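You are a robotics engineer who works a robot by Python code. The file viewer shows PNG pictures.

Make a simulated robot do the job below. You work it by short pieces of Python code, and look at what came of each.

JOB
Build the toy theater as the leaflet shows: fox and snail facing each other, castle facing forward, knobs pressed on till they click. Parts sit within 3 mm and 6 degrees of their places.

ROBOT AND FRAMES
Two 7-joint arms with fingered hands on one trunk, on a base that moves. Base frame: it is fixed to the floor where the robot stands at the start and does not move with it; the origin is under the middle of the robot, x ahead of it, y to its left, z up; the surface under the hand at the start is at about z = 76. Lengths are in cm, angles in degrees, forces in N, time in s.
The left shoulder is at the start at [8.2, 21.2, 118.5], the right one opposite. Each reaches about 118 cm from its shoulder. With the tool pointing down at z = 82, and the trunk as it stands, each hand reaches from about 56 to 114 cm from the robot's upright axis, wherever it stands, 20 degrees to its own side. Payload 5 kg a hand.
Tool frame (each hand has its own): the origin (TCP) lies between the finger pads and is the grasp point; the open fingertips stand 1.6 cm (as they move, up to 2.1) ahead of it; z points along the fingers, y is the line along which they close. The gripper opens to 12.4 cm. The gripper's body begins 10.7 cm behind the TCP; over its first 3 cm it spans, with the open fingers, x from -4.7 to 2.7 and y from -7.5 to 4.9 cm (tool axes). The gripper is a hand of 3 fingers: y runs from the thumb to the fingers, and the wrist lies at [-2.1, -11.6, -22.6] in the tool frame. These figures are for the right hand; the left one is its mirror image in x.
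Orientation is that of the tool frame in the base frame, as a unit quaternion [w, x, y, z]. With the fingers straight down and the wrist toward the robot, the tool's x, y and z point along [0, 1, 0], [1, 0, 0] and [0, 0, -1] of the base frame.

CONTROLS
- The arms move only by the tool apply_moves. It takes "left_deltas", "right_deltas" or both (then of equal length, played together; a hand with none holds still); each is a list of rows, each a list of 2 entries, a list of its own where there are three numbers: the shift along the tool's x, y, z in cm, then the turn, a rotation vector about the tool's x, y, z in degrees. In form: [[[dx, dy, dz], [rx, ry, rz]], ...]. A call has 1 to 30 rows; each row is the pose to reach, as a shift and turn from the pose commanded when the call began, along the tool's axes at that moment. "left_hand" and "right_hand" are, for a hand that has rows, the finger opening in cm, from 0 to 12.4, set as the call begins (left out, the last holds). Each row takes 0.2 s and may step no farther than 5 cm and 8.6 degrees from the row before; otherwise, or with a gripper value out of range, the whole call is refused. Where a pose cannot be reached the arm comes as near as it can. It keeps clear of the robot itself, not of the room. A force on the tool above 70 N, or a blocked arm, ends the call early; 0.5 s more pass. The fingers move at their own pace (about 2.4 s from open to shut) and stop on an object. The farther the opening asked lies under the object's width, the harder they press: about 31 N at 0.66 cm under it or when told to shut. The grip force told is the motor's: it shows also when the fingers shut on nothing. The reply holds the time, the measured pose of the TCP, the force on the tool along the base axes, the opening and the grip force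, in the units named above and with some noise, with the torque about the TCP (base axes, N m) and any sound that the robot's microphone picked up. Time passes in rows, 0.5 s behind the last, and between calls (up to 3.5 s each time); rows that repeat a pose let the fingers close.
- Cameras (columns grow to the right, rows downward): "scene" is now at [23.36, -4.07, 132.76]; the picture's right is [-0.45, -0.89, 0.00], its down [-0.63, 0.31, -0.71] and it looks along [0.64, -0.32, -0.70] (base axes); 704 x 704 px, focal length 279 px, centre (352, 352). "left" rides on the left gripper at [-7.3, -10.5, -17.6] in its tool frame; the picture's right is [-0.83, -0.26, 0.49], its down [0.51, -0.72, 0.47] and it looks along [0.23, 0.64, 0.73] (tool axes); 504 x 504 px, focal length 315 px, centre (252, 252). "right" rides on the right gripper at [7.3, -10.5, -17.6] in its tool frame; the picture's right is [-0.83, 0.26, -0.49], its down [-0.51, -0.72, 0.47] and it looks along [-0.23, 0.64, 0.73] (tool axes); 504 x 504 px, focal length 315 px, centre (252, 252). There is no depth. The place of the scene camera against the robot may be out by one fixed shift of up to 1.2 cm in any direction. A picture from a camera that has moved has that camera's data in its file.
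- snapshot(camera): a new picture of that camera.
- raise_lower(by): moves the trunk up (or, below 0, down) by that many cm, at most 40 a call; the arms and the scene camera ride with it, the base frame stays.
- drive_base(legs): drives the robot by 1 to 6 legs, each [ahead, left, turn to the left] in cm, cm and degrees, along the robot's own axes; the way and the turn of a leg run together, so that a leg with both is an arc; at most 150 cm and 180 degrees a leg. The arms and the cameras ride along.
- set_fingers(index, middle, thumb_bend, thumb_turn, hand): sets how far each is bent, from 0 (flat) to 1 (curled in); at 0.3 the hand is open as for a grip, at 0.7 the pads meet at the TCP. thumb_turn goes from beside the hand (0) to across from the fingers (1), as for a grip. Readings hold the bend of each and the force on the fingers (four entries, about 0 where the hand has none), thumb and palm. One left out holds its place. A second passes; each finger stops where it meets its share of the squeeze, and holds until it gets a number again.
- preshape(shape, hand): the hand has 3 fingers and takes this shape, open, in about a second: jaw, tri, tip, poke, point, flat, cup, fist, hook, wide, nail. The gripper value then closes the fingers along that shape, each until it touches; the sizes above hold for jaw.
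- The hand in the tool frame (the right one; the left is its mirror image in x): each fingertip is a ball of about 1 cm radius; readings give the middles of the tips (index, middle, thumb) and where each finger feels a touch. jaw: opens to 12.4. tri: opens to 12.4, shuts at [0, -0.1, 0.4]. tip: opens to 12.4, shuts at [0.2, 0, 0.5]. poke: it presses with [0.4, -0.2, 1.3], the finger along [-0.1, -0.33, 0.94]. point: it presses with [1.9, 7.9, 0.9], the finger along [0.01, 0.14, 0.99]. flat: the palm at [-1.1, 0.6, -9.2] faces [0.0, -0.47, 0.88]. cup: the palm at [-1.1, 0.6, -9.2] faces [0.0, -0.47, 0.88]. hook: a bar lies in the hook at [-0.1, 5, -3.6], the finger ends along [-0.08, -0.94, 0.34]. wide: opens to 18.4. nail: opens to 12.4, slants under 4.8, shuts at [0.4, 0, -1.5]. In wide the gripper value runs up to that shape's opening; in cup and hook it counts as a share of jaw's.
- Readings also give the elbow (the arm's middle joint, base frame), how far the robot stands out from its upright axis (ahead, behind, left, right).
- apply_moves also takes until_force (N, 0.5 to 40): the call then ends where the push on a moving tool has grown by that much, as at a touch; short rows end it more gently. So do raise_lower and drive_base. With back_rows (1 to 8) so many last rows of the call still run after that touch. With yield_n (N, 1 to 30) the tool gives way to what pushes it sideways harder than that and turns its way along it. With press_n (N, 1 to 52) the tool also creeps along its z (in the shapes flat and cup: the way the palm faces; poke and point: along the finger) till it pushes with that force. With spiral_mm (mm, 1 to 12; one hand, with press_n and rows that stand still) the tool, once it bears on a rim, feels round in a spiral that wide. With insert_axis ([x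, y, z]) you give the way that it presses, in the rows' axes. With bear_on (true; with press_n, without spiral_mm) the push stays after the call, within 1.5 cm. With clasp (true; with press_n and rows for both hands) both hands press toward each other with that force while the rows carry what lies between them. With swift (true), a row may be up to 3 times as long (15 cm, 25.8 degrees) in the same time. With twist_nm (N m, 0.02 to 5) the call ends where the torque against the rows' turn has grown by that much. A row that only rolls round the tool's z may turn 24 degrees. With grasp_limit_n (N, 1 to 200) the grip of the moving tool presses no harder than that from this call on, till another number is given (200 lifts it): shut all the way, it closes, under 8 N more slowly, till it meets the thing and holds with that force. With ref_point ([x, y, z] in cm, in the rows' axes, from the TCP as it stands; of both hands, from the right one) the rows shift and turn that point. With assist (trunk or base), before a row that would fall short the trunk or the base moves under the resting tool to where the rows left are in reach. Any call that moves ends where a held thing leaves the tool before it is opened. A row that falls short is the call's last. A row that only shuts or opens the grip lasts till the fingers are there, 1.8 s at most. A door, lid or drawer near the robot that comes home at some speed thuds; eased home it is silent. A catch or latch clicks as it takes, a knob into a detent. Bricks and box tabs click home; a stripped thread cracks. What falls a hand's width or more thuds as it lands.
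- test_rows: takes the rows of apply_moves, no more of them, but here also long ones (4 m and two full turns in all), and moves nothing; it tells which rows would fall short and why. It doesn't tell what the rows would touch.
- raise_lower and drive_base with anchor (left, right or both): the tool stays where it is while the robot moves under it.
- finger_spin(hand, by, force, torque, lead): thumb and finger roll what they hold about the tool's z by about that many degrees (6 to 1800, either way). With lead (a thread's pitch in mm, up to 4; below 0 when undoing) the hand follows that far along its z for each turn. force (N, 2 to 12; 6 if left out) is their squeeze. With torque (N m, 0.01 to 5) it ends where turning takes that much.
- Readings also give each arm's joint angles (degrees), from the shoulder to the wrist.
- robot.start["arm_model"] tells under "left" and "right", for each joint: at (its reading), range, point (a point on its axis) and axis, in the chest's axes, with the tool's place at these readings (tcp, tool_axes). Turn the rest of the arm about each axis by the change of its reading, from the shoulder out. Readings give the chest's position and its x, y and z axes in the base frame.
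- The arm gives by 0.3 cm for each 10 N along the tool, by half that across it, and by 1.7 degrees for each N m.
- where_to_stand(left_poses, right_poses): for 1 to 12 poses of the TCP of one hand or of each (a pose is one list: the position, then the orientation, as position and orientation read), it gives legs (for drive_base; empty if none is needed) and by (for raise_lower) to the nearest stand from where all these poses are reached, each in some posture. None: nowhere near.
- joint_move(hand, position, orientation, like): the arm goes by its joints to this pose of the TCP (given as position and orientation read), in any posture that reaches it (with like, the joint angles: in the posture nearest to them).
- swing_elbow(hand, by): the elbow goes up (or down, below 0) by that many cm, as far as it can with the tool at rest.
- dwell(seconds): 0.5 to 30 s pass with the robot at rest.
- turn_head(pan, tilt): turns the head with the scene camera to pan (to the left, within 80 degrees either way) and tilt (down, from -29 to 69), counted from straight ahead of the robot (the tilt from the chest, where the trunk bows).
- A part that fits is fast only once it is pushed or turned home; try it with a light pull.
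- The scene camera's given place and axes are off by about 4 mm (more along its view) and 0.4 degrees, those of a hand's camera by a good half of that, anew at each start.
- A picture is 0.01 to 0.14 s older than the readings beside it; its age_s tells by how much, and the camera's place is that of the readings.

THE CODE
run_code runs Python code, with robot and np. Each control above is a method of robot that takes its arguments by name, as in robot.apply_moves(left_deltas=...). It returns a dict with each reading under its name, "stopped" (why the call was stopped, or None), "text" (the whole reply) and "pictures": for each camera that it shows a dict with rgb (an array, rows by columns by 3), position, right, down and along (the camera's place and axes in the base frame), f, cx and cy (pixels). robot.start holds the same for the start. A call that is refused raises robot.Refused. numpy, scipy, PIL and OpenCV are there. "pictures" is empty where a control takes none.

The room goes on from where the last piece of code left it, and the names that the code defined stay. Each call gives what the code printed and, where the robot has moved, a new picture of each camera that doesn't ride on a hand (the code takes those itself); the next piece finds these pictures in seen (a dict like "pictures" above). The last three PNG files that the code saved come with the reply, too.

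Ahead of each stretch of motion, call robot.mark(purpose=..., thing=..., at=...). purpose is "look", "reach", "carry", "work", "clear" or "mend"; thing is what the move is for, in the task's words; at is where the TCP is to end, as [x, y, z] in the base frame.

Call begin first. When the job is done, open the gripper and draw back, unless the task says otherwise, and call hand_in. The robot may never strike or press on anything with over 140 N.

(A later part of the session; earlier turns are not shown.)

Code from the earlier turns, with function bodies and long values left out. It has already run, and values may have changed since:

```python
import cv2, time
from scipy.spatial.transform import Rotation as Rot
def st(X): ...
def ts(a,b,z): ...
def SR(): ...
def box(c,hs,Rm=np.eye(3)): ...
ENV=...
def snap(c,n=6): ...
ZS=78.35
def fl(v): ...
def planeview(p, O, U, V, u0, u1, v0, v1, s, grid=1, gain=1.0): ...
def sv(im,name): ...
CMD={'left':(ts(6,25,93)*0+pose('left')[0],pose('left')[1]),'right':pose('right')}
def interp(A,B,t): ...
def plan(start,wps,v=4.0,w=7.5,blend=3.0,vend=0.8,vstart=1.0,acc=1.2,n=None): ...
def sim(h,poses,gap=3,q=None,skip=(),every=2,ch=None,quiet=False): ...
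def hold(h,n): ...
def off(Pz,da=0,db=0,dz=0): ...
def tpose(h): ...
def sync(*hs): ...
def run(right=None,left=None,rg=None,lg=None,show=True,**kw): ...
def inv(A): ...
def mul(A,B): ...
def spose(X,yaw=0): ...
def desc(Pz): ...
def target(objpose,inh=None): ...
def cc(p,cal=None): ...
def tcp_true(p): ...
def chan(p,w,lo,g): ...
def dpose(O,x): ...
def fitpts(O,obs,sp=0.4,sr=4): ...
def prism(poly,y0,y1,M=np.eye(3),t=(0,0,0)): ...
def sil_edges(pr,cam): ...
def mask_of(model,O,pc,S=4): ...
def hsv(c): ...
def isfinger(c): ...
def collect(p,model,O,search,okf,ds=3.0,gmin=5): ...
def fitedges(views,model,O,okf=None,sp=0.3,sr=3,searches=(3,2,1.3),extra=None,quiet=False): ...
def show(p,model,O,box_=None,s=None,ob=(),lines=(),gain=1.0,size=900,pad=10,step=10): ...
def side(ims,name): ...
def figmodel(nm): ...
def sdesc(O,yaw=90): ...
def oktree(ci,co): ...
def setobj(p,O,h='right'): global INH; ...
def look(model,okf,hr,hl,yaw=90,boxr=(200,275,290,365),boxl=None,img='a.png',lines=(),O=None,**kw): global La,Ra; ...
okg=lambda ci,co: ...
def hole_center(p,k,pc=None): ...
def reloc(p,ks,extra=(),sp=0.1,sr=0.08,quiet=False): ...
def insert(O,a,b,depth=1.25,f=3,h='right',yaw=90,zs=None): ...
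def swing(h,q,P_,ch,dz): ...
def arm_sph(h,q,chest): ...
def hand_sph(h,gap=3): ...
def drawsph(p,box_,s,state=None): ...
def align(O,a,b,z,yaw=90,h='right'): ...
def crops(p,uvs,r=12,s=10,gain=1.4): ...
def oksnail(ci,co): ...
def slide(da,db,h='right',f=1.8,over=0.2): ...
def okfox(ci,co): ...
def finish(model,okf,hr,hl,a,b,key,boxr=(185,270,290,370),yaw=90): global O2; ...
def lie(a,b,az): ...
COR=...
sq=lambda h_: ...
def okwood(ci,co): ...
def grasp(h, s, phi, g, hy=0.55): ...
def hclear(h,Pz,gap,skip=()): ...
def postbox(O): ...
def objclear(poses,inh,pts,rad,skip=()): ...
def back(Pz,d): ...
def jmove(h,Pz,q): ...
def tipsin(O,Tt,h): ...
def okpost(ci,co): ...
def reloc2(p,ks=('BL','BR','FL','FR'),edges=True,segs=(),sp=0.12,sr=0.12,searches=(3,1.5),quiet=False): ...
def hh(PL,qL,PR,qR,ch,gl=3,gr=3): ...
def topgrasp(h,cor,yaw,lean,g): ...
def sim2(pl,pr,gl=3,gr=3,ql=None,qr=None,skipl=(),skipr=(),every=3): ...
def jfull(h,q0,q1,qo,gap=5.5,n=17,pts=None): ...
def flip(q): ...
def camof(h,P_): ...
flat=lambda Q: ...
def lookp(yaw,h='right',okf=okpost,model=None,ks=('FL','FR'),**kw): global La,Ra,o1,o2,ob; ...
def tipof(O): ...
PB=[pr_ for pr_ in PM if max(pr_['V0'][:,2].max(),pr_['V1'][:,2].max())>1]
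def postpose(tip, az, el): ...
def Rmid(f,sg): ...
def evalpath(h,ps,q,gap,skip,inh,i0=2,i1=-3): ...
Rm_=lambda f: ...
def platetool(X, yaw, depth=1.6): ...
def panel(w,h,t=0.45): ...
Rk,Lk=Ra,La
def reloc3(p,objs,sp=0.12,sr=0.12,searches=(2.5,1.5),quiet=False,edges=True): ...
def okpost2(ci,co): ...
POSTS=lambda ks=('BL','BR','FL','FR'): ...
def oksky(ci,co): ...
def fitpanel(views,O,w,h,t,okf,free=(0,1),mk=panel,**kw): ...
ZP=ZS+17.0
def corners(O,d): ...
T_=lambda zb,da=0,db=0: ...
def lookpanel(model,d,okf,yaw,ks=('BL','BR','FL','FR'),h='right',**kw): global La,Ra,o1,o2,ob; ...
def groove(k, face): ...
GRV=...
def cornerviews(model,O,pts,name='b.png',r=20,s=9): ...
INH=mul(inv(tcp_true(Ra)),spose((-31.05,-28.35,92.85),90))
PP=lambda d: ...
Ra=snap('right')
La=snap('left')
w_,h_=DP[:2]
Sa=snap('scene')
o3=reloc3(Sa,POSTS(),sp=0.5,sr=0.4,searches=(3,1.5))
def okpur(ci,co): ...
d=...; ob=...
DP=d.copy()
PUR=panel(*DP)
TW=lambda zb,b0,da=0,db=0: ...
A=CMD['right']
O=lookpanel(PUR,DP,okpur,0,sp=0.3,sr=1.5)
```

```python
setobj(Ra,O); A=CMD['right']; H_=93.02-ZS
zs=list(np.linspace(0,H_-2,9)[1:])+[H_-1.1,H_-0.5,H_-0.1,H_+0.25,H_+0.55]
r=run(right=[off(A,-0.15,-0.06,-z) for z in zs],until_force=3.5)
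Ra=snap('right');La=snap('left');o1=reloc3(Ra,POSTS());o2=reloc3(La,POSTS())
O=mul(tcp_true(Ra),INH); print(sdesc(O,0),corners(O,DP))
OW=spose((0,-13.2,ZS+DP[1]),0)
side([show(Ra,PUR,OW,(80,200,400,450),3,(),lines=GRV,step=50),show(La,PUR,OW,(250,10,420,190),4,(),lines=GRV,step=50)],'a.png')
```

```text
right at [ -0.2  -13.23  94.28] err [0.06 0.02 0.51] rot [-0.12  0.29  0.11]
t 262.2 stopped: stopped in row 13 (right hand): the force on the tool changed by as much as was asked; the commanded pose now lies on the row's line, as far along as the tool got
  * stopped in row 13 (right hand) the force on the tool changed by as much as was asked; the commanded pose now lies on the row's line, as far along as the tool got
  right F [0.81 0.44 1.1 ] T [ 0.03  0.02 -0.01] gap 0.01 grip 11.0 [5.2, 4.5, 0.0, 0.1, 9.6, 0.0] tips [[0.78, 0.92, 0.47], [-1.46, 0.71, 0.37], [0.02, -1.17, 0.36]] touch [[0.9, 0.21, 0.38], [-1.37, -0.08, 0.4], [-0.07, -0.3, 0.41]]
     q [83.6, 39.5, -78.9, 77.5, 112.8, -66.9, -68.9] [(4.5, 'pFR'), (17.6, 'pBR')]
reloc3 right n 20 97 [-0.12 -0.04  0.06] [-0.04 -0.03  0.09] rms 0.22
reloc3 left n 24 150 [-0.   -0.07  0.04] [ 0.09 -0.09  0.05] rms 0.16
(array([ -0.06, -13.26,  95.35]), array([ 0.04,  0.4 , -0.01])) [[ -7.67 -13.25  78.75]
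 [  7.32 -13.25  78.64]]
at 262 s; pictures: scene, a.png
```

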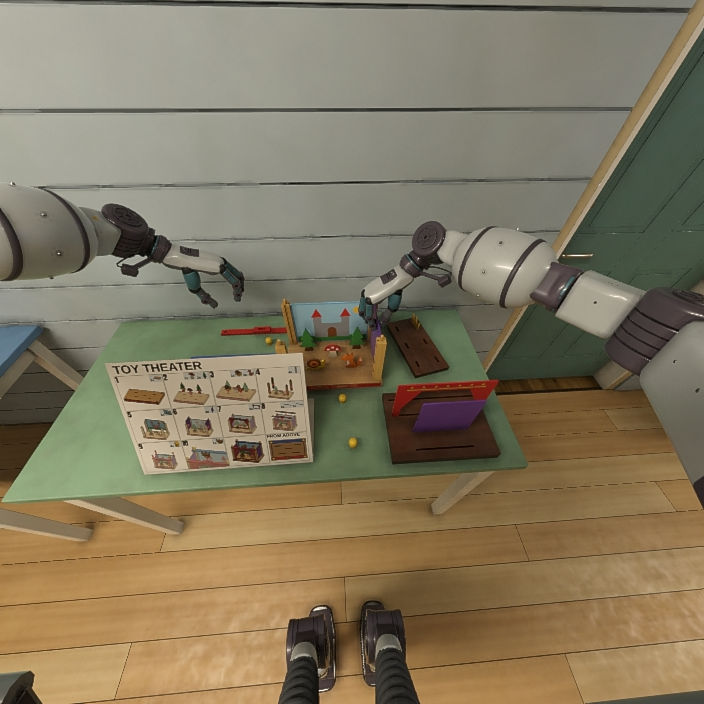

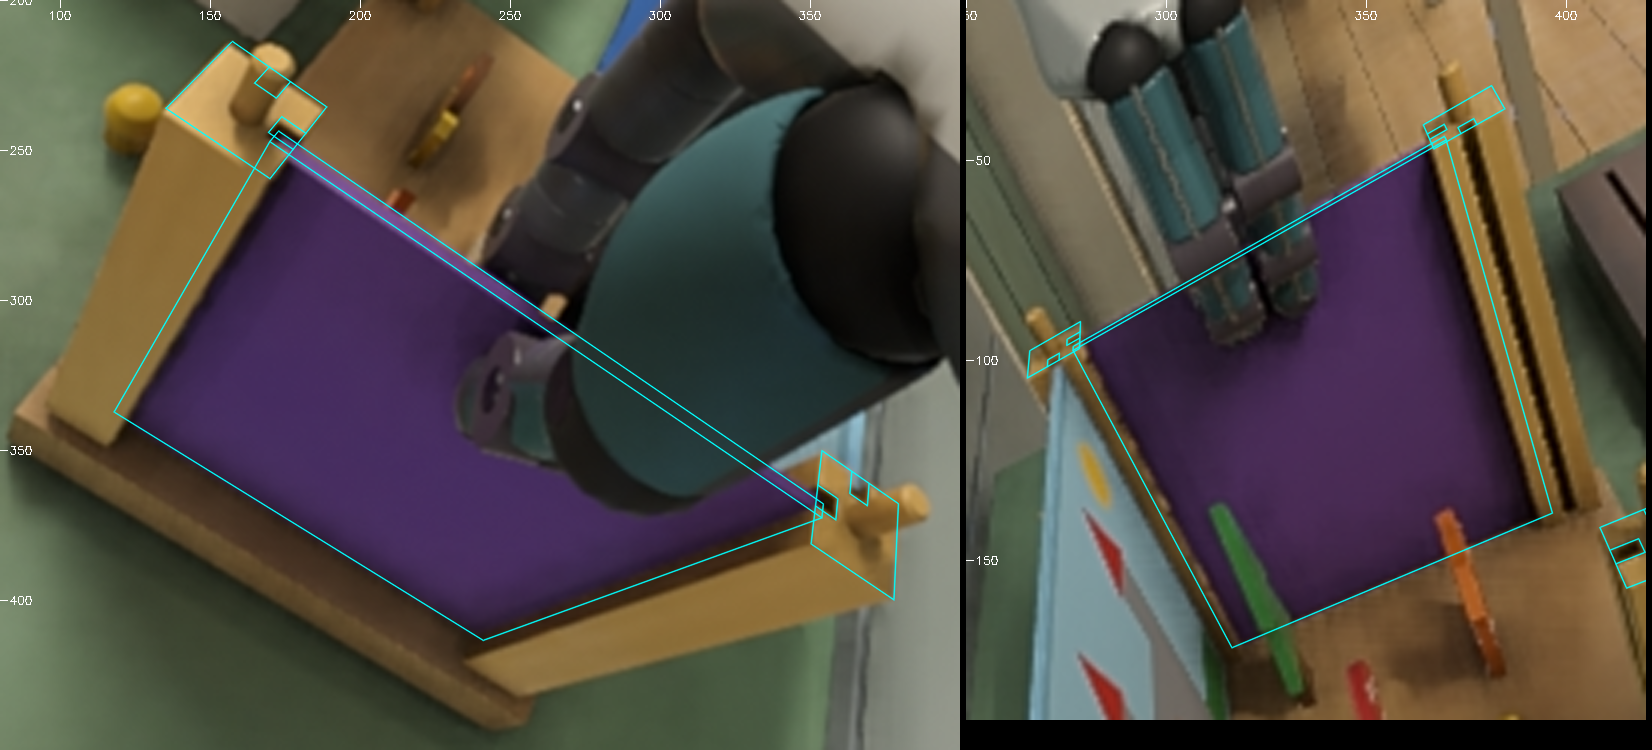

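```python
ENV['wR']=box([0,-13.2,ZS+8.35],[7.5,0.25,8.35]); sync('right'); A=CMD['right']
g2=off(platetool((-26.32,-28.4,92.8),180),db=0.15)
pr=hold('right',2)+plan(A,[off(A,dz=7),(ts(-20,-26,101),interp(A,g2,0.85)[1]),off(g2,dz=5),g2],blend=[3,4,2],vstart=0.5,vend=0.25,w=8)
q=sim('right',pr,gap=2.2,skip=('pur2','wR'),quiet=True)
robot.mark(purpose='reach',thing='side wall',at=fl(g2[0]))
r=run(right=pr,rg=2.2)
Ra=snap('right'); print(desc(tcp_true(Ra)))
sv(planeview(Ra,(0,0,92.8),(0,-1,0),(1,0,0),18,39,-30,-18,55,grid=1,gain=1.3),'b.png')
```

```text
sim right 20 rows hand (1.2, 'red', 19) arm (16.8, 'pFR', 19) err 0.01 margin 10 q [  81.   56.  -86.  109.  102. -102. -125.]
right at [-26.51 -28.54  91.54] err [-0.09 -0.09 -0.11] rot [ 0.19 -0.4   0.06]
t 267.7 stopped: None
  right F [ 0.56 -0.15  0.  ] T [0.04 0.01 0.  ] gap 2.14 grip 0.1 [0.0, 0.0, 0.0, 0.0, 0.0, 0.0] tips [[0.77, 2.12, 0.51], [-1.6, 1.96, 0.49], [-0.06, -2.16, 0.36]] touch None
     q [79.7, 56.4, -84.6, 109.6, 101.8, -102.1, -125.3] [(0.3, 'pur2'), (16.7, 'pur2')]
(array([-26.51, -28.54,  91.54]), array([-127.05,  126.91,   -0.23]))
at 268 s; pictures: scene, b.png
```

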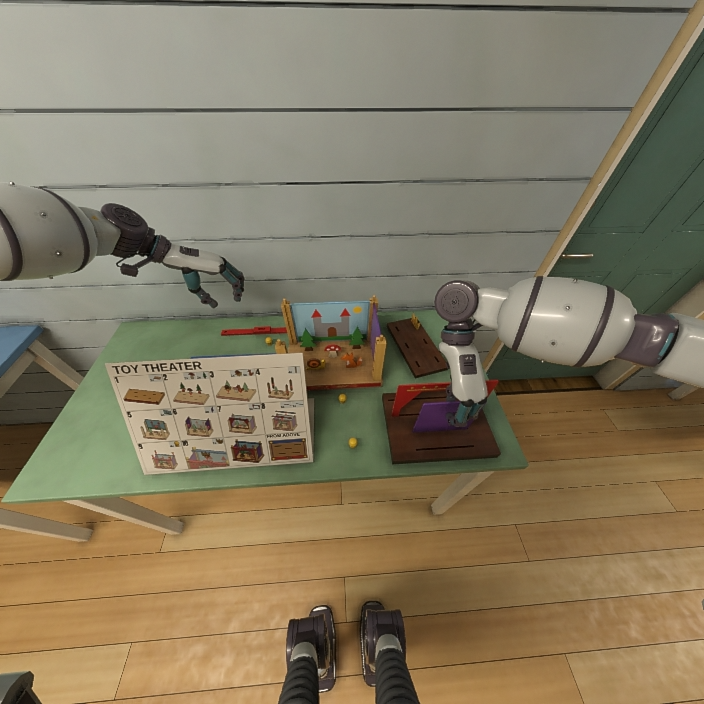

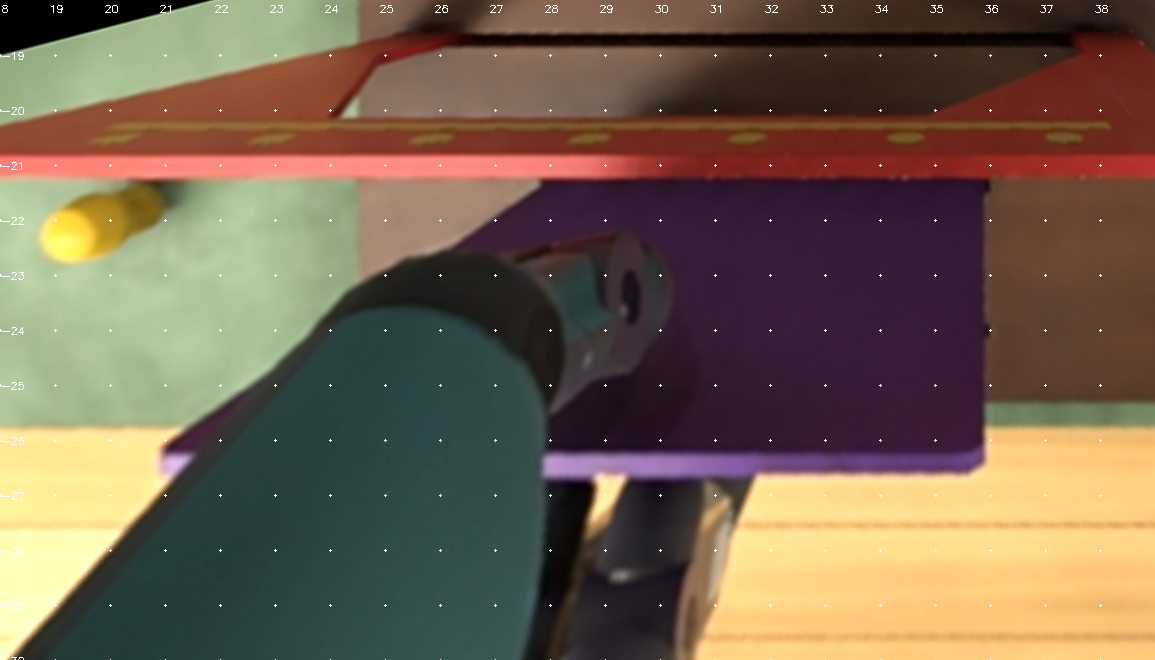

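```python
r=run(right=hold('right',4),rg=0,grasp_limit_n=11)
Ra=snap('right'); INH=mul(inv(tcp_true(Ra)),spose((-26.38,-28.4,92.8),90)); sync('right','left'); A=CMD['right']; ENV.pop('pur2')
hv=TW(98.9,13.2)
pr=plan(A,[off(A,dz=19),(off(A,dz=23.3,da=6,db=3)[0],interp(A,hv,0.1)[1]),(ts(-4,-7,114.8),interp(A,hv,0.6)[1]),hv],v=3.4,w=6.5,blend=[2,3,6],vstart=0.5,vend=0.4,acc=0.7)
sim2([CMD['left']],pr,4.4,0.5,every=0); oc=objclear(pr[7:],INH,PP(DP),0.25); print(oc,objclear(pr[7:],INH,PP(DP),0.25,skip=('pBL','pFL','pBR','pFR','wR','sky')), len(pr))
if oc[0]>0.8 and r['right_grasp_force']>8:
    robot.mark(purpose='carry',thing='side wall',at=fl(off(hv,dz=-20)[0]))
    r=run(right=pr)
    Ra=snap('right');La=snap('left');o1=reloc3(Ra,POSTS());o2=reloc3(La,POSTS())
    O=mul(tcp_true(Ra),INH)
    side([show(Ra,PUR,O,(0,100,404,504),2,o1,lines=GRV,step=50),show(La,PUR,O,(100,0,460,260),2,o2,lines=GRV,step=50)],'a.png')
```

```text
right at [-26.49 -28.53  91.51] err [ 0.02  0.01 -0.03] rot [-0.02  0.01  0.  ]
t 269.7 stopped: None
  right F [-0.24  0.    0.22] T [-0.02  0.02  0.  ] gap 0.05 grip 10.7 [6.4, 3.4, 0.0, 0.1, 9.7, 0.1] tips [[0.88, 0.91, 0.54], [-1.64, 0.92, 0.53], [0.01, -1.08, 0.32]] touch [[0.87, 0.2, 0.6], [-1.65, 0.23, 0.39], [-0.02, -0.28, 0.31]]
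     q [79.7, 56.3, -84.6, 109.5, 101.8, -102.1, -125.3] [(-0.7, 'pur2'), (16.6, 'red')]
rows 26 min hh 10.2 L (9.7, 'pBL') R (2.1, 'red') err 0.01
(1.2, 'pBL', 16) (4.2, 'red', 0) 26
right at [ -0.06  13.32 114.12] err [ 0.07  0.01 -0.15] rot [-0.19  0.35  0.28]
t 275.4 stopped: None
  right F [-0.18  0.26 -0.2 ] T [-0.01  0.02  0.01] gap 0.05 grip 11.1 [6.0, 3.7, 0.0, 0.0, 9.6, 0.0] tips [[0.88, 0.91, 0.54], [-1.64, 0.92, 0.53], [-0.09, -1.11, 0.28]] touch [[0.9, 0.07, 0.42], [-1.57, 0.23, 0.4], [0.02, -0.19, 0.37]]
     q [107.9, 19.0, -93.3, 77.7, 115.6, -58.5, -38.2] [(16.1, 'pBL'), (18.1, 'wall')]
reloc3 right n 16 22 [-0.12 -0.04  0.05] [-0.02  0.03  0.02] rms 0.12
reloc3 left n 26 102 [-0.12 -0.11 -0.12] [ 0.09 -0.12  0.05] rms 0.17
at 275 s; pictures: scene, a.png
```

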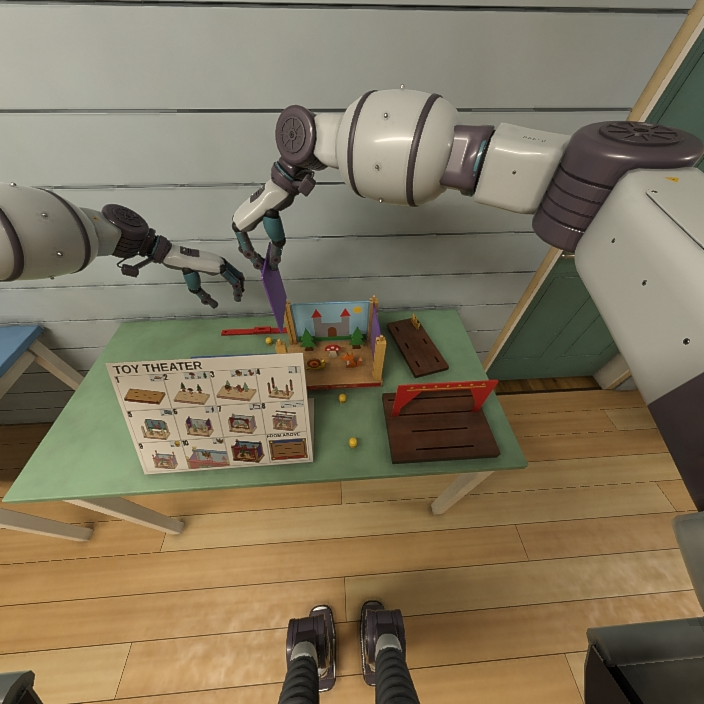

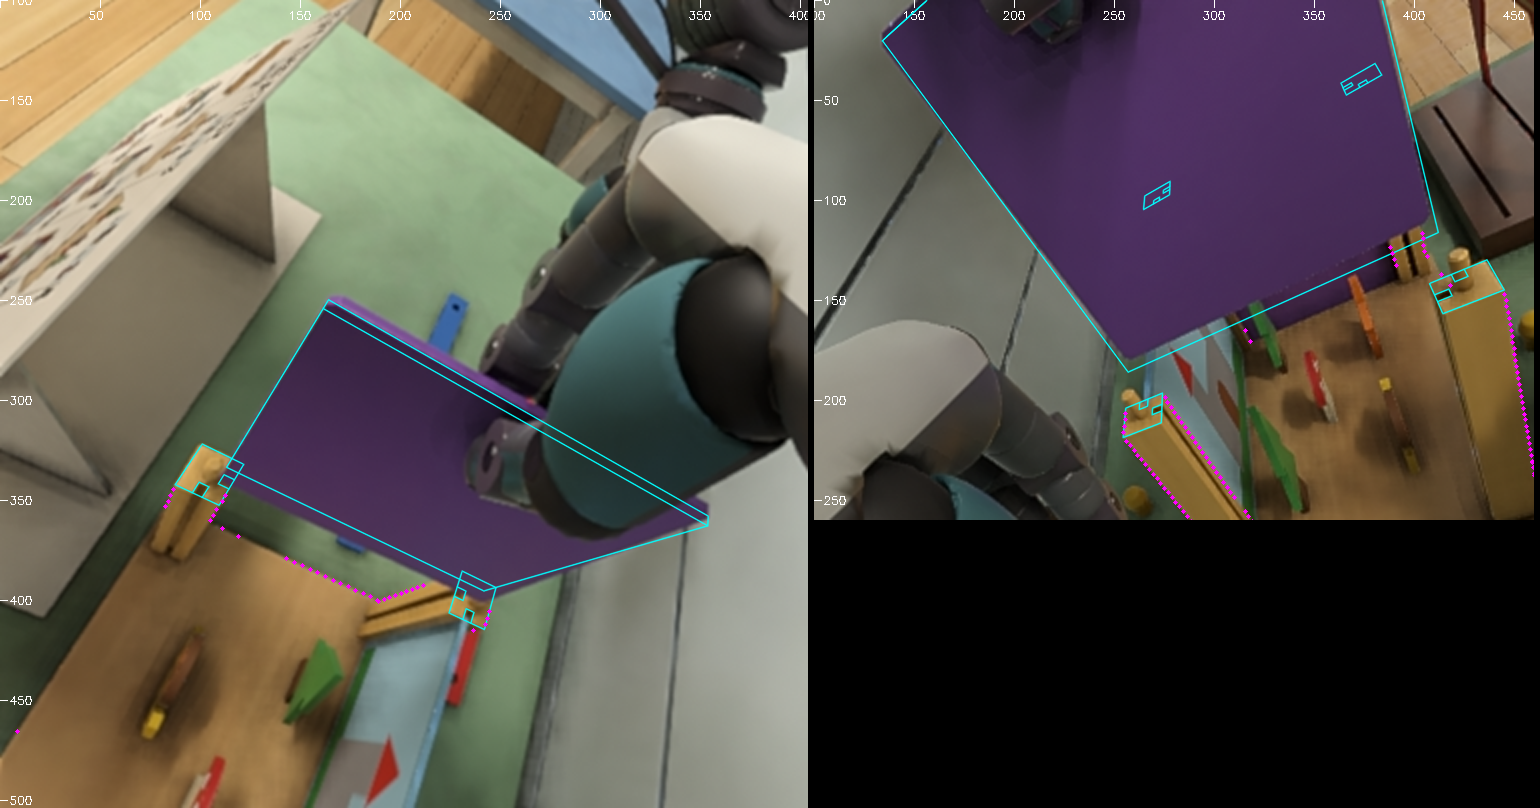

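```python
def fixL(p,ref=None):
    ref=ref or Lk
    for k in ('position','right','down','along','adj'): p[k]=ref[k]
    return p
for bx in ((300,255,470,300),(240,280,400,360)):
    g=lambda p:p['rgb'][bx[1]:bx[3],bx[0]:bx[2]].astype(np.float32).mean(2)
    wm=np.eye(2,3,dtype=np.float32); print(cv2.findTransformECC(g(Lk),g(La),wm,cv2.MOTION_TRANSLATION)[1][:,2])
fixL(La)
w_,h_=DP[:2]
O=fitpts(O,[(Ra,(-w_/2,-0.2,0),(165,250)),(Ra,(w_/2,-0.2,0),(354,359)),(Ra,(w_/2,-0.2,-h_),(241,400)),(Ra,(-w_/2,-0.2,-h_),(116,343)),(La,(-w_/2,0.2,-h_),(408,110)),(La,(w_/2,0.2,-h_),(257,180))],sp=1,sr=8); print(sdesc(O,0))
O,ob=fitedges([Ra,La],PUR,O,okpur,sp=0.5,sr=3); print(sdesc(O,0),corners(O,DP))
def postnow(k,views):
    base=COR[k]
    Q,ob=fitedges(views,PB,base,okpost2,sp=0.03,sr=1.5,quiet=True); print(k,'top',st(Q[0]+Q[1]@[0,0,17]),np.degrees(Rot.from_matrix(SR().T@Q[1]@base[1].T@SR()).as_rotvec()),len(ob)); return Q
for k in ('FL','BL'): postnow(k,[Ra,La])
side([show(Ra,PUR,O,(80,220,380,440),3,ob,lines=GRV,step=50),show(La,PUR,O,(230,80,460,230),3,ob,lines=GRV,step=50)],'a.png')
```

```text
[-0.08  0.36]
[-0.3  -0.09]
pts res [-0.3  0.5  2.6 -0.6  1.2  2.  -5.3 -2.6  0.3  2.  -1.1  1.4]
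(array([ -0.01,  13.46, 115.6 ]), array([-3.55,  0.08,  0.49]))
fit n [148, 126] rms px 0.22 moved [-0.01 -0.03  0.07 -0.03  0.28  0.2 ] sd [0.01 0.01 0.01 0.03 0.03 0.04]
(array([ -0.02,  13.44, 115.67]), array([-3.58,  0.36,  0.68])) [[-7.62 12.31 99.09]
 [ 7.37 12.48 98.99]]
FL top [-8.2  13.03 95.68] [ 0.55 -0.06  1.22] 43
BL top [ 8.24 13.26 95.67] [-0.1  -0.01  1.91] 74
at 275 s; pictures: a.png
```

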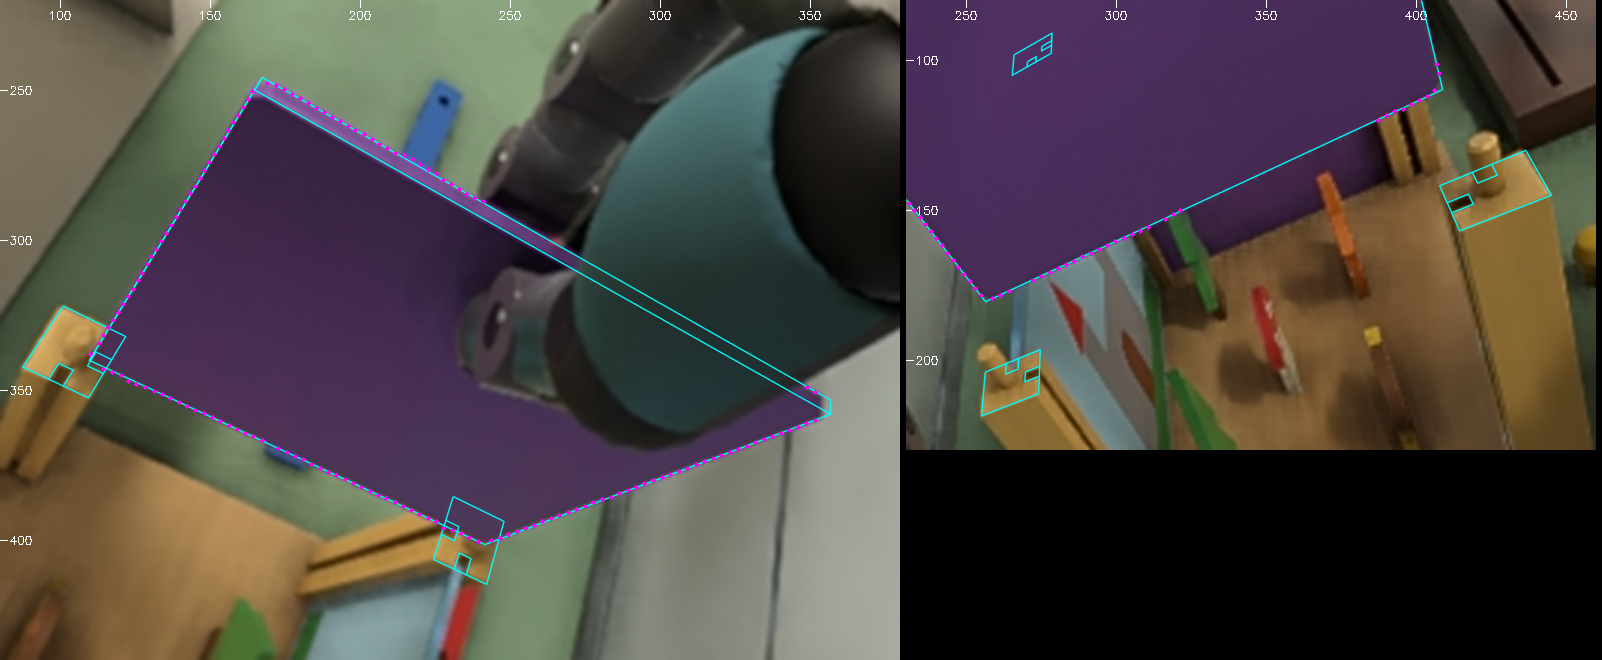

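```python
def lookpanel(model,d,okf,yaw,ks=('BL','BR','FL','FR'),h='right',**kw):
    global Ra,La,o1,o2,ob
    Ra=snap('right');La=fixL(snap('left'));o1=reloc3(Ra,POSTS(ks))
    O=mul(tcp_true(Ra if h=='right' else La),INH); print('expected',sdesc(O,yaw))
    O2,ob=fitedges([Ra,La],model,O,okf,**kw); print('measured',sdesc(O2,yaw)); print(corners(O2,d)); return O2
setobj(Ra,O)
r=run(right=plan(CMD['right'],[TW(98.3,13.2),TW(96.05,13.2)],v=0.8,w=2.5,blend=0.3,vend=0.15,vstart=0.4))
O=lookpanel(PUR,DP,okpur,0,sp=0.3,sr=1.5)
cornerviews(PUR,O,[(7.5,13.2,ZP),(-7.5,13.2,ZP)])
```

```text
right at [  0.05  13.26 111.21] err [0.21 0.13 0.01] rot [ 0.37  0.04 -0.43]
t 276.8 stopped: None
  right F [-0.12  0.07 -0.9 ] T [ 0.01  0.   -0.03] gap 0.05 grip 10.5 [5.9, 3.7, 0.0, 0.0, 9.7, 0.0] tips [[0.88, 0.91, 0.54], [-1.64, 0.92, 0.53], [-0.09, -1.11, 0.28]] touch [[0.91, 0.09, 0.4], [-1.56, 0.24, 0.44], [0.01, -0.18, 0.44]]
     q [104.6, 20.8, -93.0, 79.1, 115.4, -53.7, -39.6] [(13.3, 'pBL'), (18.3, 'wall')]
reloc3 right n 17 31 [-0.09 -0.08  0.05] [-0.04  0.03 -0.02] rms 0.13
expected (array([  0.12,  13.22, 112.76]), array([ 0.33,  0.06, -0.45]))
fit n [152, 164] rms px 0.26 moved [ 0.01  0.01 -0.01 -0.14 -0.01 -0.02] sd [0.01 0.01 0.01 0.03 0.03 0.04]
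measured (array([  0.12,  13.24, 112.75]), array([ 0.19,  0.06, -0.48]))
[[-7.39 13.35 96.1 ]
 [ 7.6  13.23 96.08]]
at 277 s; pictures: scene, b.png
```

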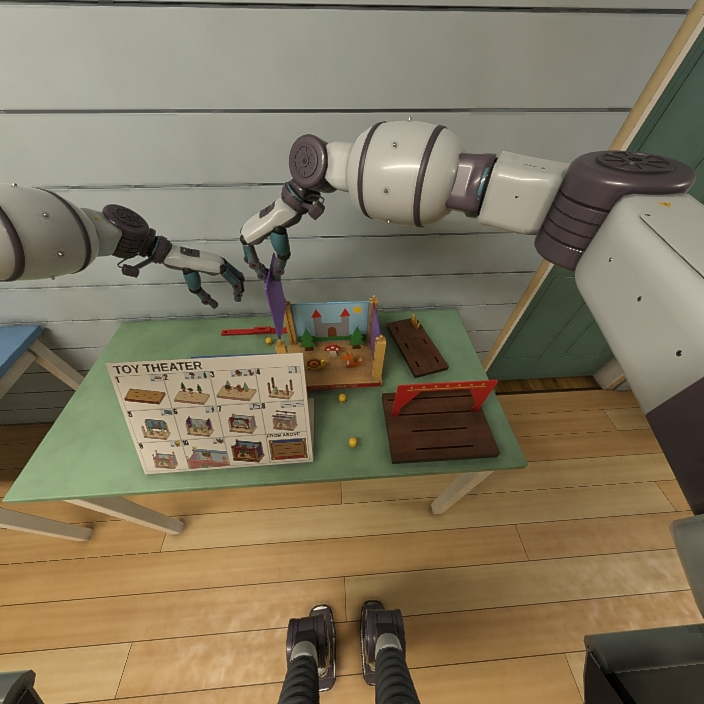

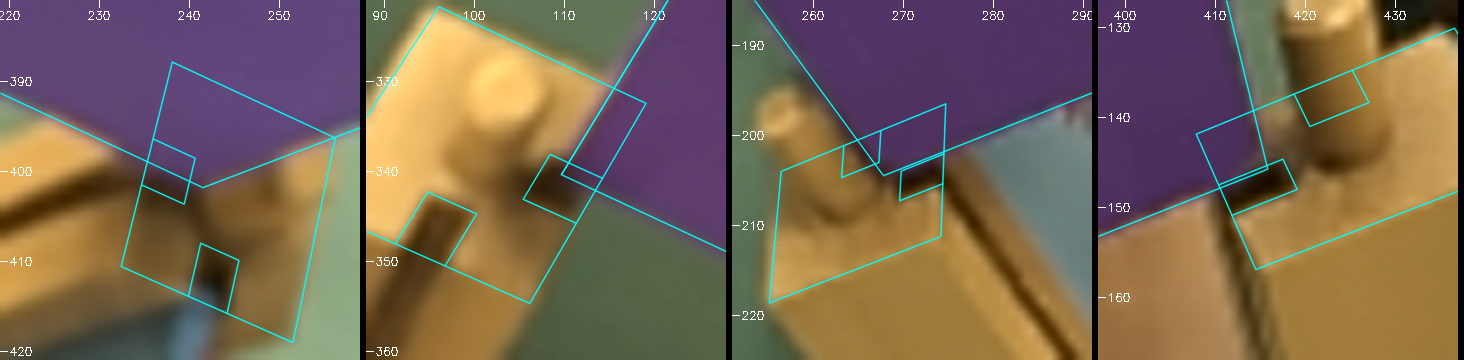

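```python
setobj(Ra,O)
r=run(right=[TW(z,13.2,-0.02,0.02) for z in (96.0,95.85,95.68,95.5,95.25,94.9,94.4,93.8,93.0)],until_force=2.2)
O=lookpanel(PUR,DP,okpur,0,sp=0.3,sr=1.5)
cornerviews(PUR,O,[(7.5,13.2,ZP),(-7.5,13.2,ZP)])
```

```text
right at [ -0.03  13.21 110.95] err [0.15 0.08 2.79] rot [-0.25  0.    0.  ]
t 278.3 stopped: stopped in row 5 (right hand): the force on the tool changed by as much as was asked; the commanded pose now lies on the row's line, as far along as the tool got
  * stopped in row 5 (right hand) the force on the tool changed by as much as was asked; the commanded pose now lies on the row's line, as far along as the tool got
  right F [0.19 0.06 0.7 ] T [-0.01  0.02 -0.02] gap 0.05 grip 10.8 [6.4, 3.8, 0.1, 0.0, 10.1, 0.0] tips [[0.88, 0.91, 0.54], [-1.64, 0.92, 0.53], [-0.09, -1.11, 0.28]] touch [[0.83, 0.19, 0.41], [-1.48, 0.16, 0.39], [-0.12, -0.18, 0.37]]
     q [104.4, 20.6, -92.9, 79.1, 115.0, -54.2, -39.8] [(13.1, 'pBL'), (18.4, 'wall')]
reloc3 right n 15 31 [-0.19 -0.06  0.01] [-0.03  0.06 -0.01] rms 0.13
expected (array([ -0.07,  13.23, 112.44]), array([-0.28,  0.06, -0.  ]))
fit n [149, 160] rms px 0.27 moved [ 0.01  0.04 -0.04 -0.38 -0.13  0.04] sd [0.01 0.01 0.   0.03 0.03 0.04]
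measured (array([ -0.06,  13.28, 112.4 ]), array([-0.67, -0.07,  0.04]))
[[-7.54 13.08 95.73]
 [ 7.46 13.09 95.75]]
at 278 s; pictures: scene, b.png
```

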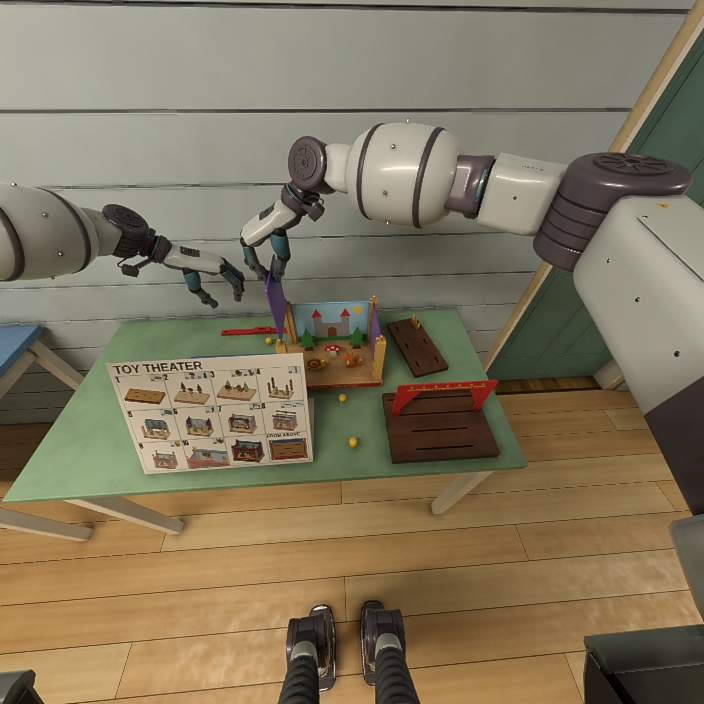

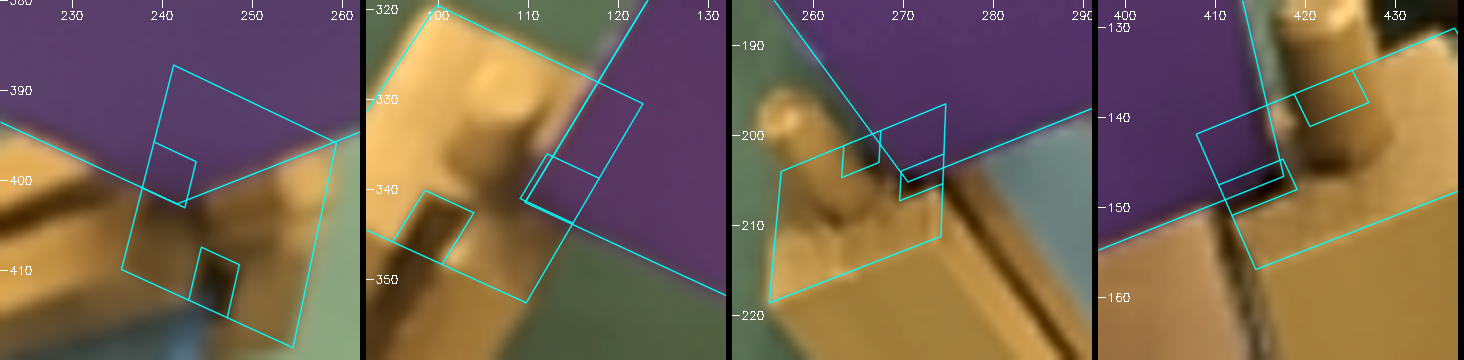

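```python
setobj(Ra,O); A=CMD['right']
r=run(right=[off(A,0,0.02,0.12),off(A,0.02,0.06,0.16)])
O=lookpanel(PUR,DP,okpur,0,sp=0.3,sr=1.5)
cornerviews(PUR,O,[(7.5,13.2,ZP),(-7.5,13.2,ZP)])
```

```text
right at [  0.    13.06 111.12] err [ 0.22 -0.14  0.02] rot [-0.03 -0.    0.06]
t 279.1 stopped: None
  right F [ 0.03 -0.1  -0.4 ] T [-0.04 -0.    0.03] gap 0.05 grip 10.7 [6.1, 3.7, 0.0, 0.0, 10.1, 0.0] tips [[0.88, 0.91, 0.54], [-1.64, 0.92, 0.53], [-0.09, -1.11, 0.28]] touch [[0.94, 0.07, 0.44], [-1.59, 0.23, 0.42], [0.02, -0.16, 0.39]]
     q [104.4, 20.6, -92.8, 78.9, 115.0, -54.4, -39.9] [(13.2, 'pBL'), (18.3, 'wall')]
reloc3 right n 17 26 [-0.09  0.06 -0.03] [0.02 0.01 0.  ] rms 0.12
expected (array([  0.09,  13.26, 112.55]), array([-0.67, -0.06,  0.1 ]))
fit n [150, 156] rms px 0.23 moved [-0.02 -0.01 -0.04  0.22  0.28 -0.15] sd [0.   0.01 0.   0.03 0.03 0.04]
measured (array([  0.07,  13.24, 112.52]), array([-0.45,  0.21, -0.05]))
[[-7.48 13.12 95.89]
 [ 7.51 13.11 95.83]]
at 279 s; pictures: scene, b.png
```

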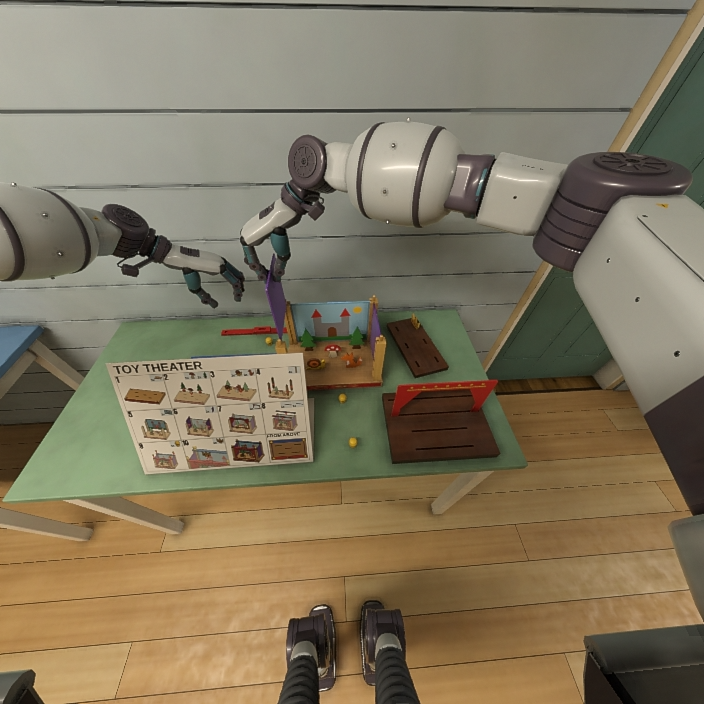

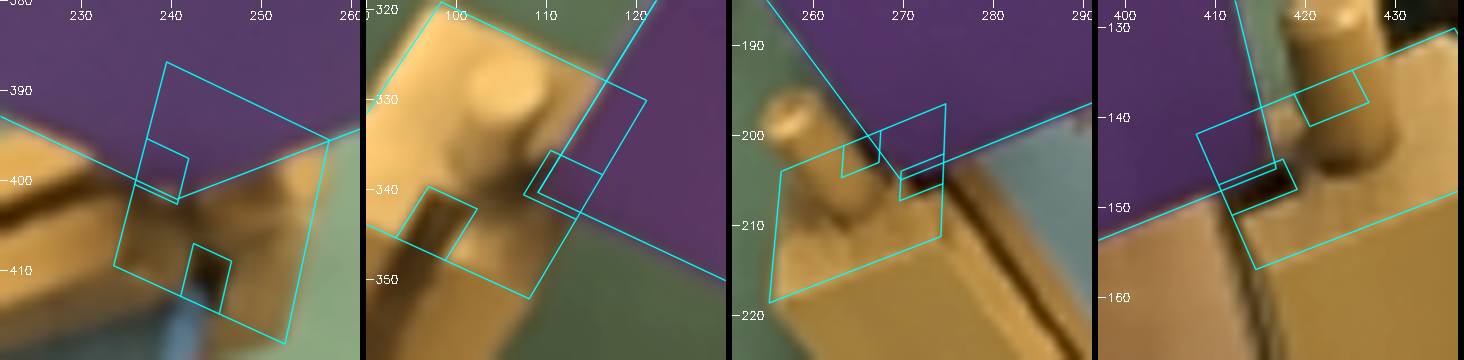

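```python
setobj(Ra,O); A=CMD['right']
r=run(right=[off(A,0,0.12,-0.03),off(A,-0.01,0.12,-0.06)])
O=lookpanel(PUR,DP,okpur,0,sp=0.3,sr=1.5); cs=corners(O,DP); db=13.22-cs[:,1].mean(); print(db)
if abs(db)<0.08:
    setobj(Ra,O); A=CMD['right']
    r=run(right=[off(A,0,db*0.6,-z) for z in (0.1,0.22,0.4,0.6,0.9,1.3,1.9,2.6)],until_force=2.5)
    O=lookpanel(PUR,DP,okpur,0,sp=0.3,sr=1.5)
cornerviews(PUR,O,[(7.5,13.2,ZP),(-7.5,13.2,ZP)])
```

```text
right at [  0.1   13.36 110.95] err [ 0.2   0.12 -0.08] rot [ 0.01 -0.02  0.08]
t 279.6 stopped: None
  right F [ 0.4 -0.3 -0.9] T [-0.03  0.02 -0.01] gap 0.05 grip 11.1 [6.3, 3.6, 0.1, 0.0, 10.0, 0.0] tips [[0.88, 0.91, 0.54], [-1.64, 0.92, 0.53], [-0.09, -1.11, 0.28]] touch [[0.88, 0.15, 0.38], [-1.59, 0.24, 0.42], [-0.07, -0.21, 0.41]]
     q [104.4, 20.5, -92.8, 78.8, 115.0, -54.4, -39.9] [(13.2, 'pBL'), (18.3, 'wall')]
reloc3 right n 15 32 [-0.16 -0.1   0.09] [-0.01  0.06 -0.05] rms 0.13
expected (array([  0.1 ,  13.37, 112.45]), array([-0.45,  0.26, -0.02]))
fit n [150, 160] rms px 0.23 moved [-0.02 -0.02  0.05 -0.06 -0.03  0.04] sd [0.   0.01 0.   0.03 0.03 0.04]
measured (array([  0.08,  13.34, 112.5 ]), array([-0.51,  0.23,  0.02]))
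[[-7.48 13.19 95.88]
 [ 7.51 13.2  95.82]]
0.026240534266642968
right at [ -0.09  13.45 110.38] err [-0.02  0.19  1.95] rot [ 0.11 -0.07 -0.05]
t 281.4 stopped: stopped in row 6 (right hand): the force on the tool changed by as much as was asked; the commanded pose now lies on the row's line, as far along as the tool got
  * stopped in row 6 (right hand) the force on the tool changed by as much as was asked; the commanded pose now lies on the row's line, as far along as the tool got
  right F [ 0.57 -0.88 -0.5 ] T [-0.   -0.02 -0.03] gap 0.08 grip 10.7 [6.4, 4.5, 0.0, 0.0, 11.0, 0.0] tips [[0.88, 0.91, 0.54], [-1.53, 0.93, 0.32], [-0.09, -1.11, 0.28]] touch [[0.87, 0.06, 0.42], [-1.56, 0.09, 0.33], [-0.11, -0.32, 0.36]]
     q [103.8, 20.4, -92.7, 78.8, 114.5, -54.2, -39.9] [(12.6, 'pBL'), (18.3, 'wall')]
reloc3 right n 16 23 [ 0.02  0.01 -0.18] [-0.13  0.08  0.04] rms 0.18
expected (array([  0.05,  13.53, 111.64]), array([-0.53,  0.23,  0.02]))
fit n [146, 169] rms px 0.29 moved [-0.19 -0.15  0.31  0.69 -4.41 -0.1 ] sd [0.01 0.01 0.01 0.03 0.03 0.04]
measured (array([ -0.14,  13.38, 111.95]), array([ 0.16, -4.18, -0.06]))
[[-6.41 13.43 94.79]
 [ 8.54 13.41 95.88]]
at 281 s; pictures: scene, b.png
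```

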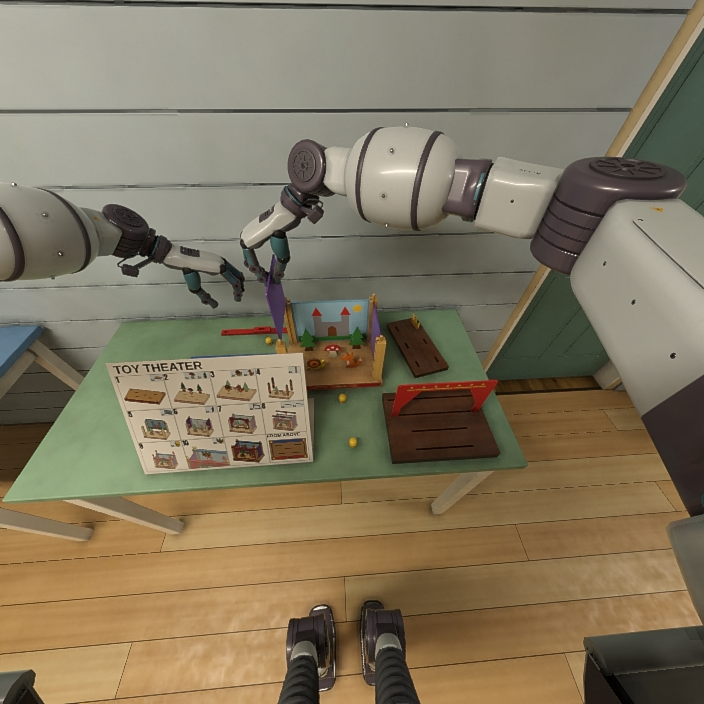

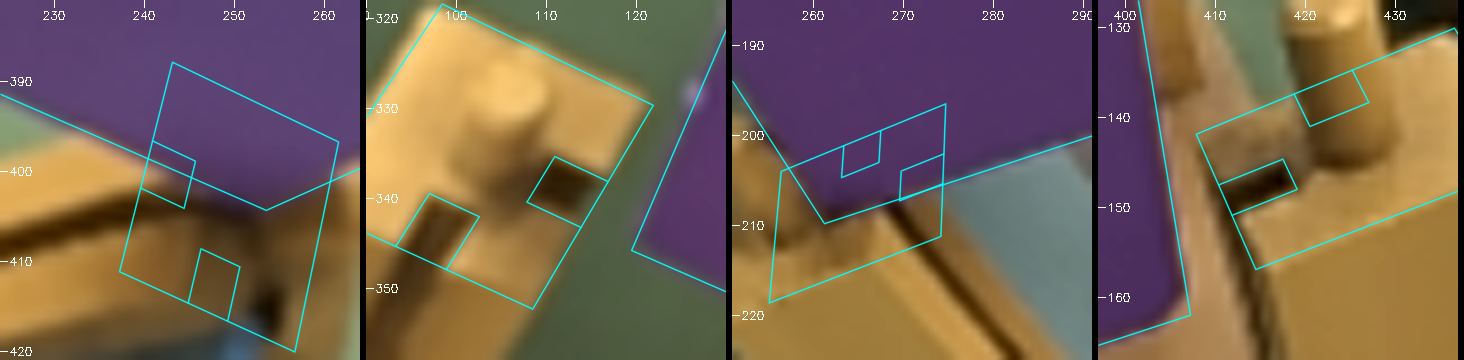

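```python
robot.mark(purpose='mend',thing='side wall',at=fl(TW(96.2,13.2)[0]))
setobj(Ra,O); A=CMD['right']
r=run(right=plan(A,[off(A,da=-0.15,dz=0.9),TW(96.45,13.2),TW(96.15,13.2)],v=0.45,w=1.5,blend=0.2,vend=0.15,vstart=0.2))
O=lookpanel(PUR,DP,okpur,0,sp=0.3,sr=1.5)
for k in ('FL','BL'): postnow(k,[Ra,La])
cornerviews(PUR,O,[(7.5,13.2,ZP),(-7.5,13.2,ZP)])
```

```text
right at [ -0.18  13.31 111.1 ] err [-0.09  0.07  0.08] rot [ 0.4  -0.09 -0.13]
t 282.9 stopped: None
  right F [ 0.06 -0.19 -0.1 ] T [-0.01 -0.02 -0.02] gap 0.01 grip 11.3 [6.1, 3.7, 0.1, 0.0, 9.7, 0.1] tips [[0.88, 0.91, 0.54], [-1.53, 0.91, 0.51], [-0.09, -1.11, 0.28]] touch [[0.88, 0.12, 0.38], [-1.56, 0.26, 0.42], [-0.12, -0.22, 0.38]]
     q [103.3, 19.6, -91.1, 75.9, 117.6, -58.1, -40.5] [(13.3, 'pBL'), (17.0, 'wall')]
reloc3 right n 18 27 [ 0.14 -0.02 -0.18] [-0.12  0.02 -0.02] rms 0.21
expected (array([  0.04,  13.2 , 112.67]), array([ 0.27, -0.07, -0.16]))
fit n [113, 156] rms px 0.21 moved [-0.04 -0.03  0.01 -0.72  2.53  0.69] sd [0.01 0.01 0.   0.03 0.04 0.04]
measured (array([ -0.  ,  13.17, 112.68]), array([-0.45,  2.46,  0.54]))
[[-8.21 12.97 96.36]
 [ 6.77 13.1  95.72]]
FL top [-8.52 13.56 95.66] [-1.16 -1.14 -0.38] 41
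BL top [ 8.24 13.22 95.66] [-0.06 -0.01  1.86] 75
at 283 s; pictures: scene, b.png
```

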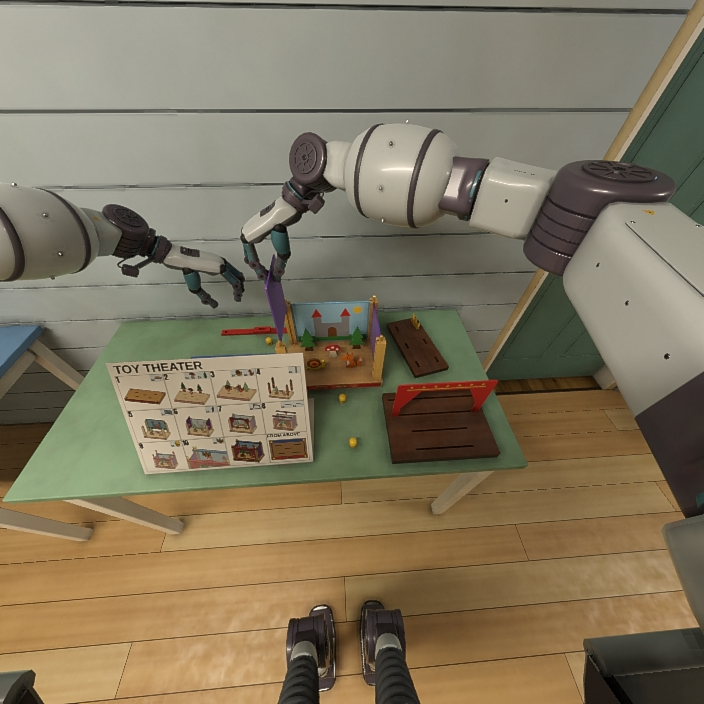

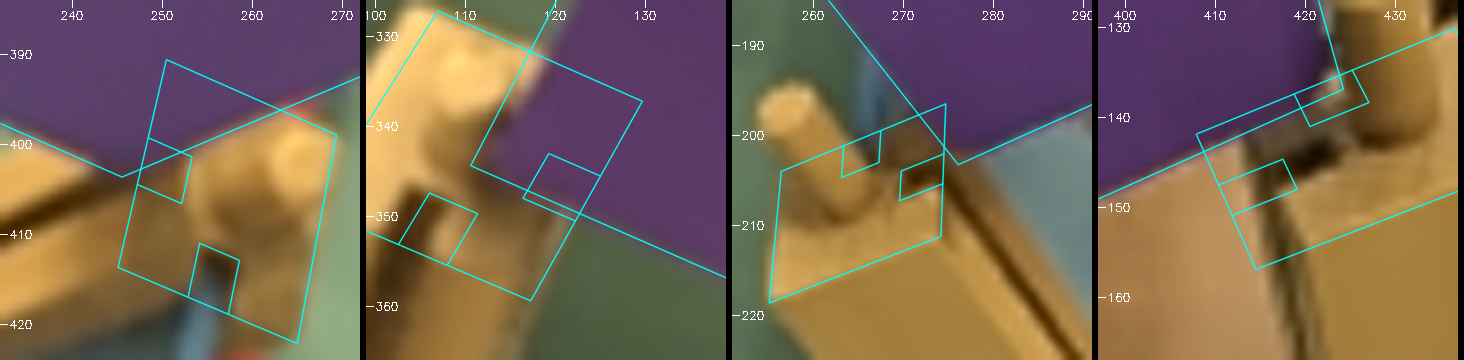

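```python
setobj(Ra,O); A=CMD['right']
r=run(right=plan(A,[TW(96.3,13.2),TW(96.05,13.2)],v=0.4,w=1.2,blend=0.1,vend=0.15,vstart=0.2))
O=lookpanel(PUR,DP,okpur,0,sp=0.3,sr=1.5)
for k in ('FL','BL'): postnow(k,[Ra,La])
cornerviews(PUR,O,[(7.5,13.2,ZP),(-7.5,13.2,ZP)])
```

```text
right at [  0.14  13.26 111.25] err [ 0.1  -0.03  0.33] rot [-0.04  0.07  0.05]
t 283.7 stopped: None
  right F [ 0.28 -0.23  0.  ] T [-0.02 -0.03 -0.02] gap 0.01 grip 11.2 [6.2, 3.5, 0.1, 0.1, 9.8, 0.0] tips [[0.88, 0.91, 0.54], [-1.53, 0.91, 0.51], [-0.09, -1.11, 0.28]] touch [[0.9, 0.09, 0.45], [-1.51, 0.24, 0.43], [-0.18, -0.24, 0.33]]
     q [103.6, 20.2, -91.4, 77.7, 115.6, -55.9, -39.5] [(13.4, 'pBL'), (17.8, 'wall')]
reloc3 right n 18 35 [-0.12 -0.04  0.04] [-0.03  0.12  0.04] rms 0.13
expected (array([ -0.06,  13.13, 113.06]), array([-0.08,  0.19,  0.09]))
fit n [146, 160] rms px 0.29 moved [ 0.16  0.19 -0.31 -0.13  0.51 -0.42] sd [0.01 0.01 0.01 0.03 0.03 0.04]
measured (array([  0.1 ,  13.32, 112.74]), array([-0.21,  0.7 , -0.33]))
[[-7.6  13.3  96.18]
 [ 7.39 13.21 95.99]]
FL top [-8.22 13.35 95.68] [-0.47  0.01 -0.54] 48
BL top [ 8.24 13.26 95.64] [-0.12 -0.    1.85] 74
at 284 s; pictures: scene, b.png
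```

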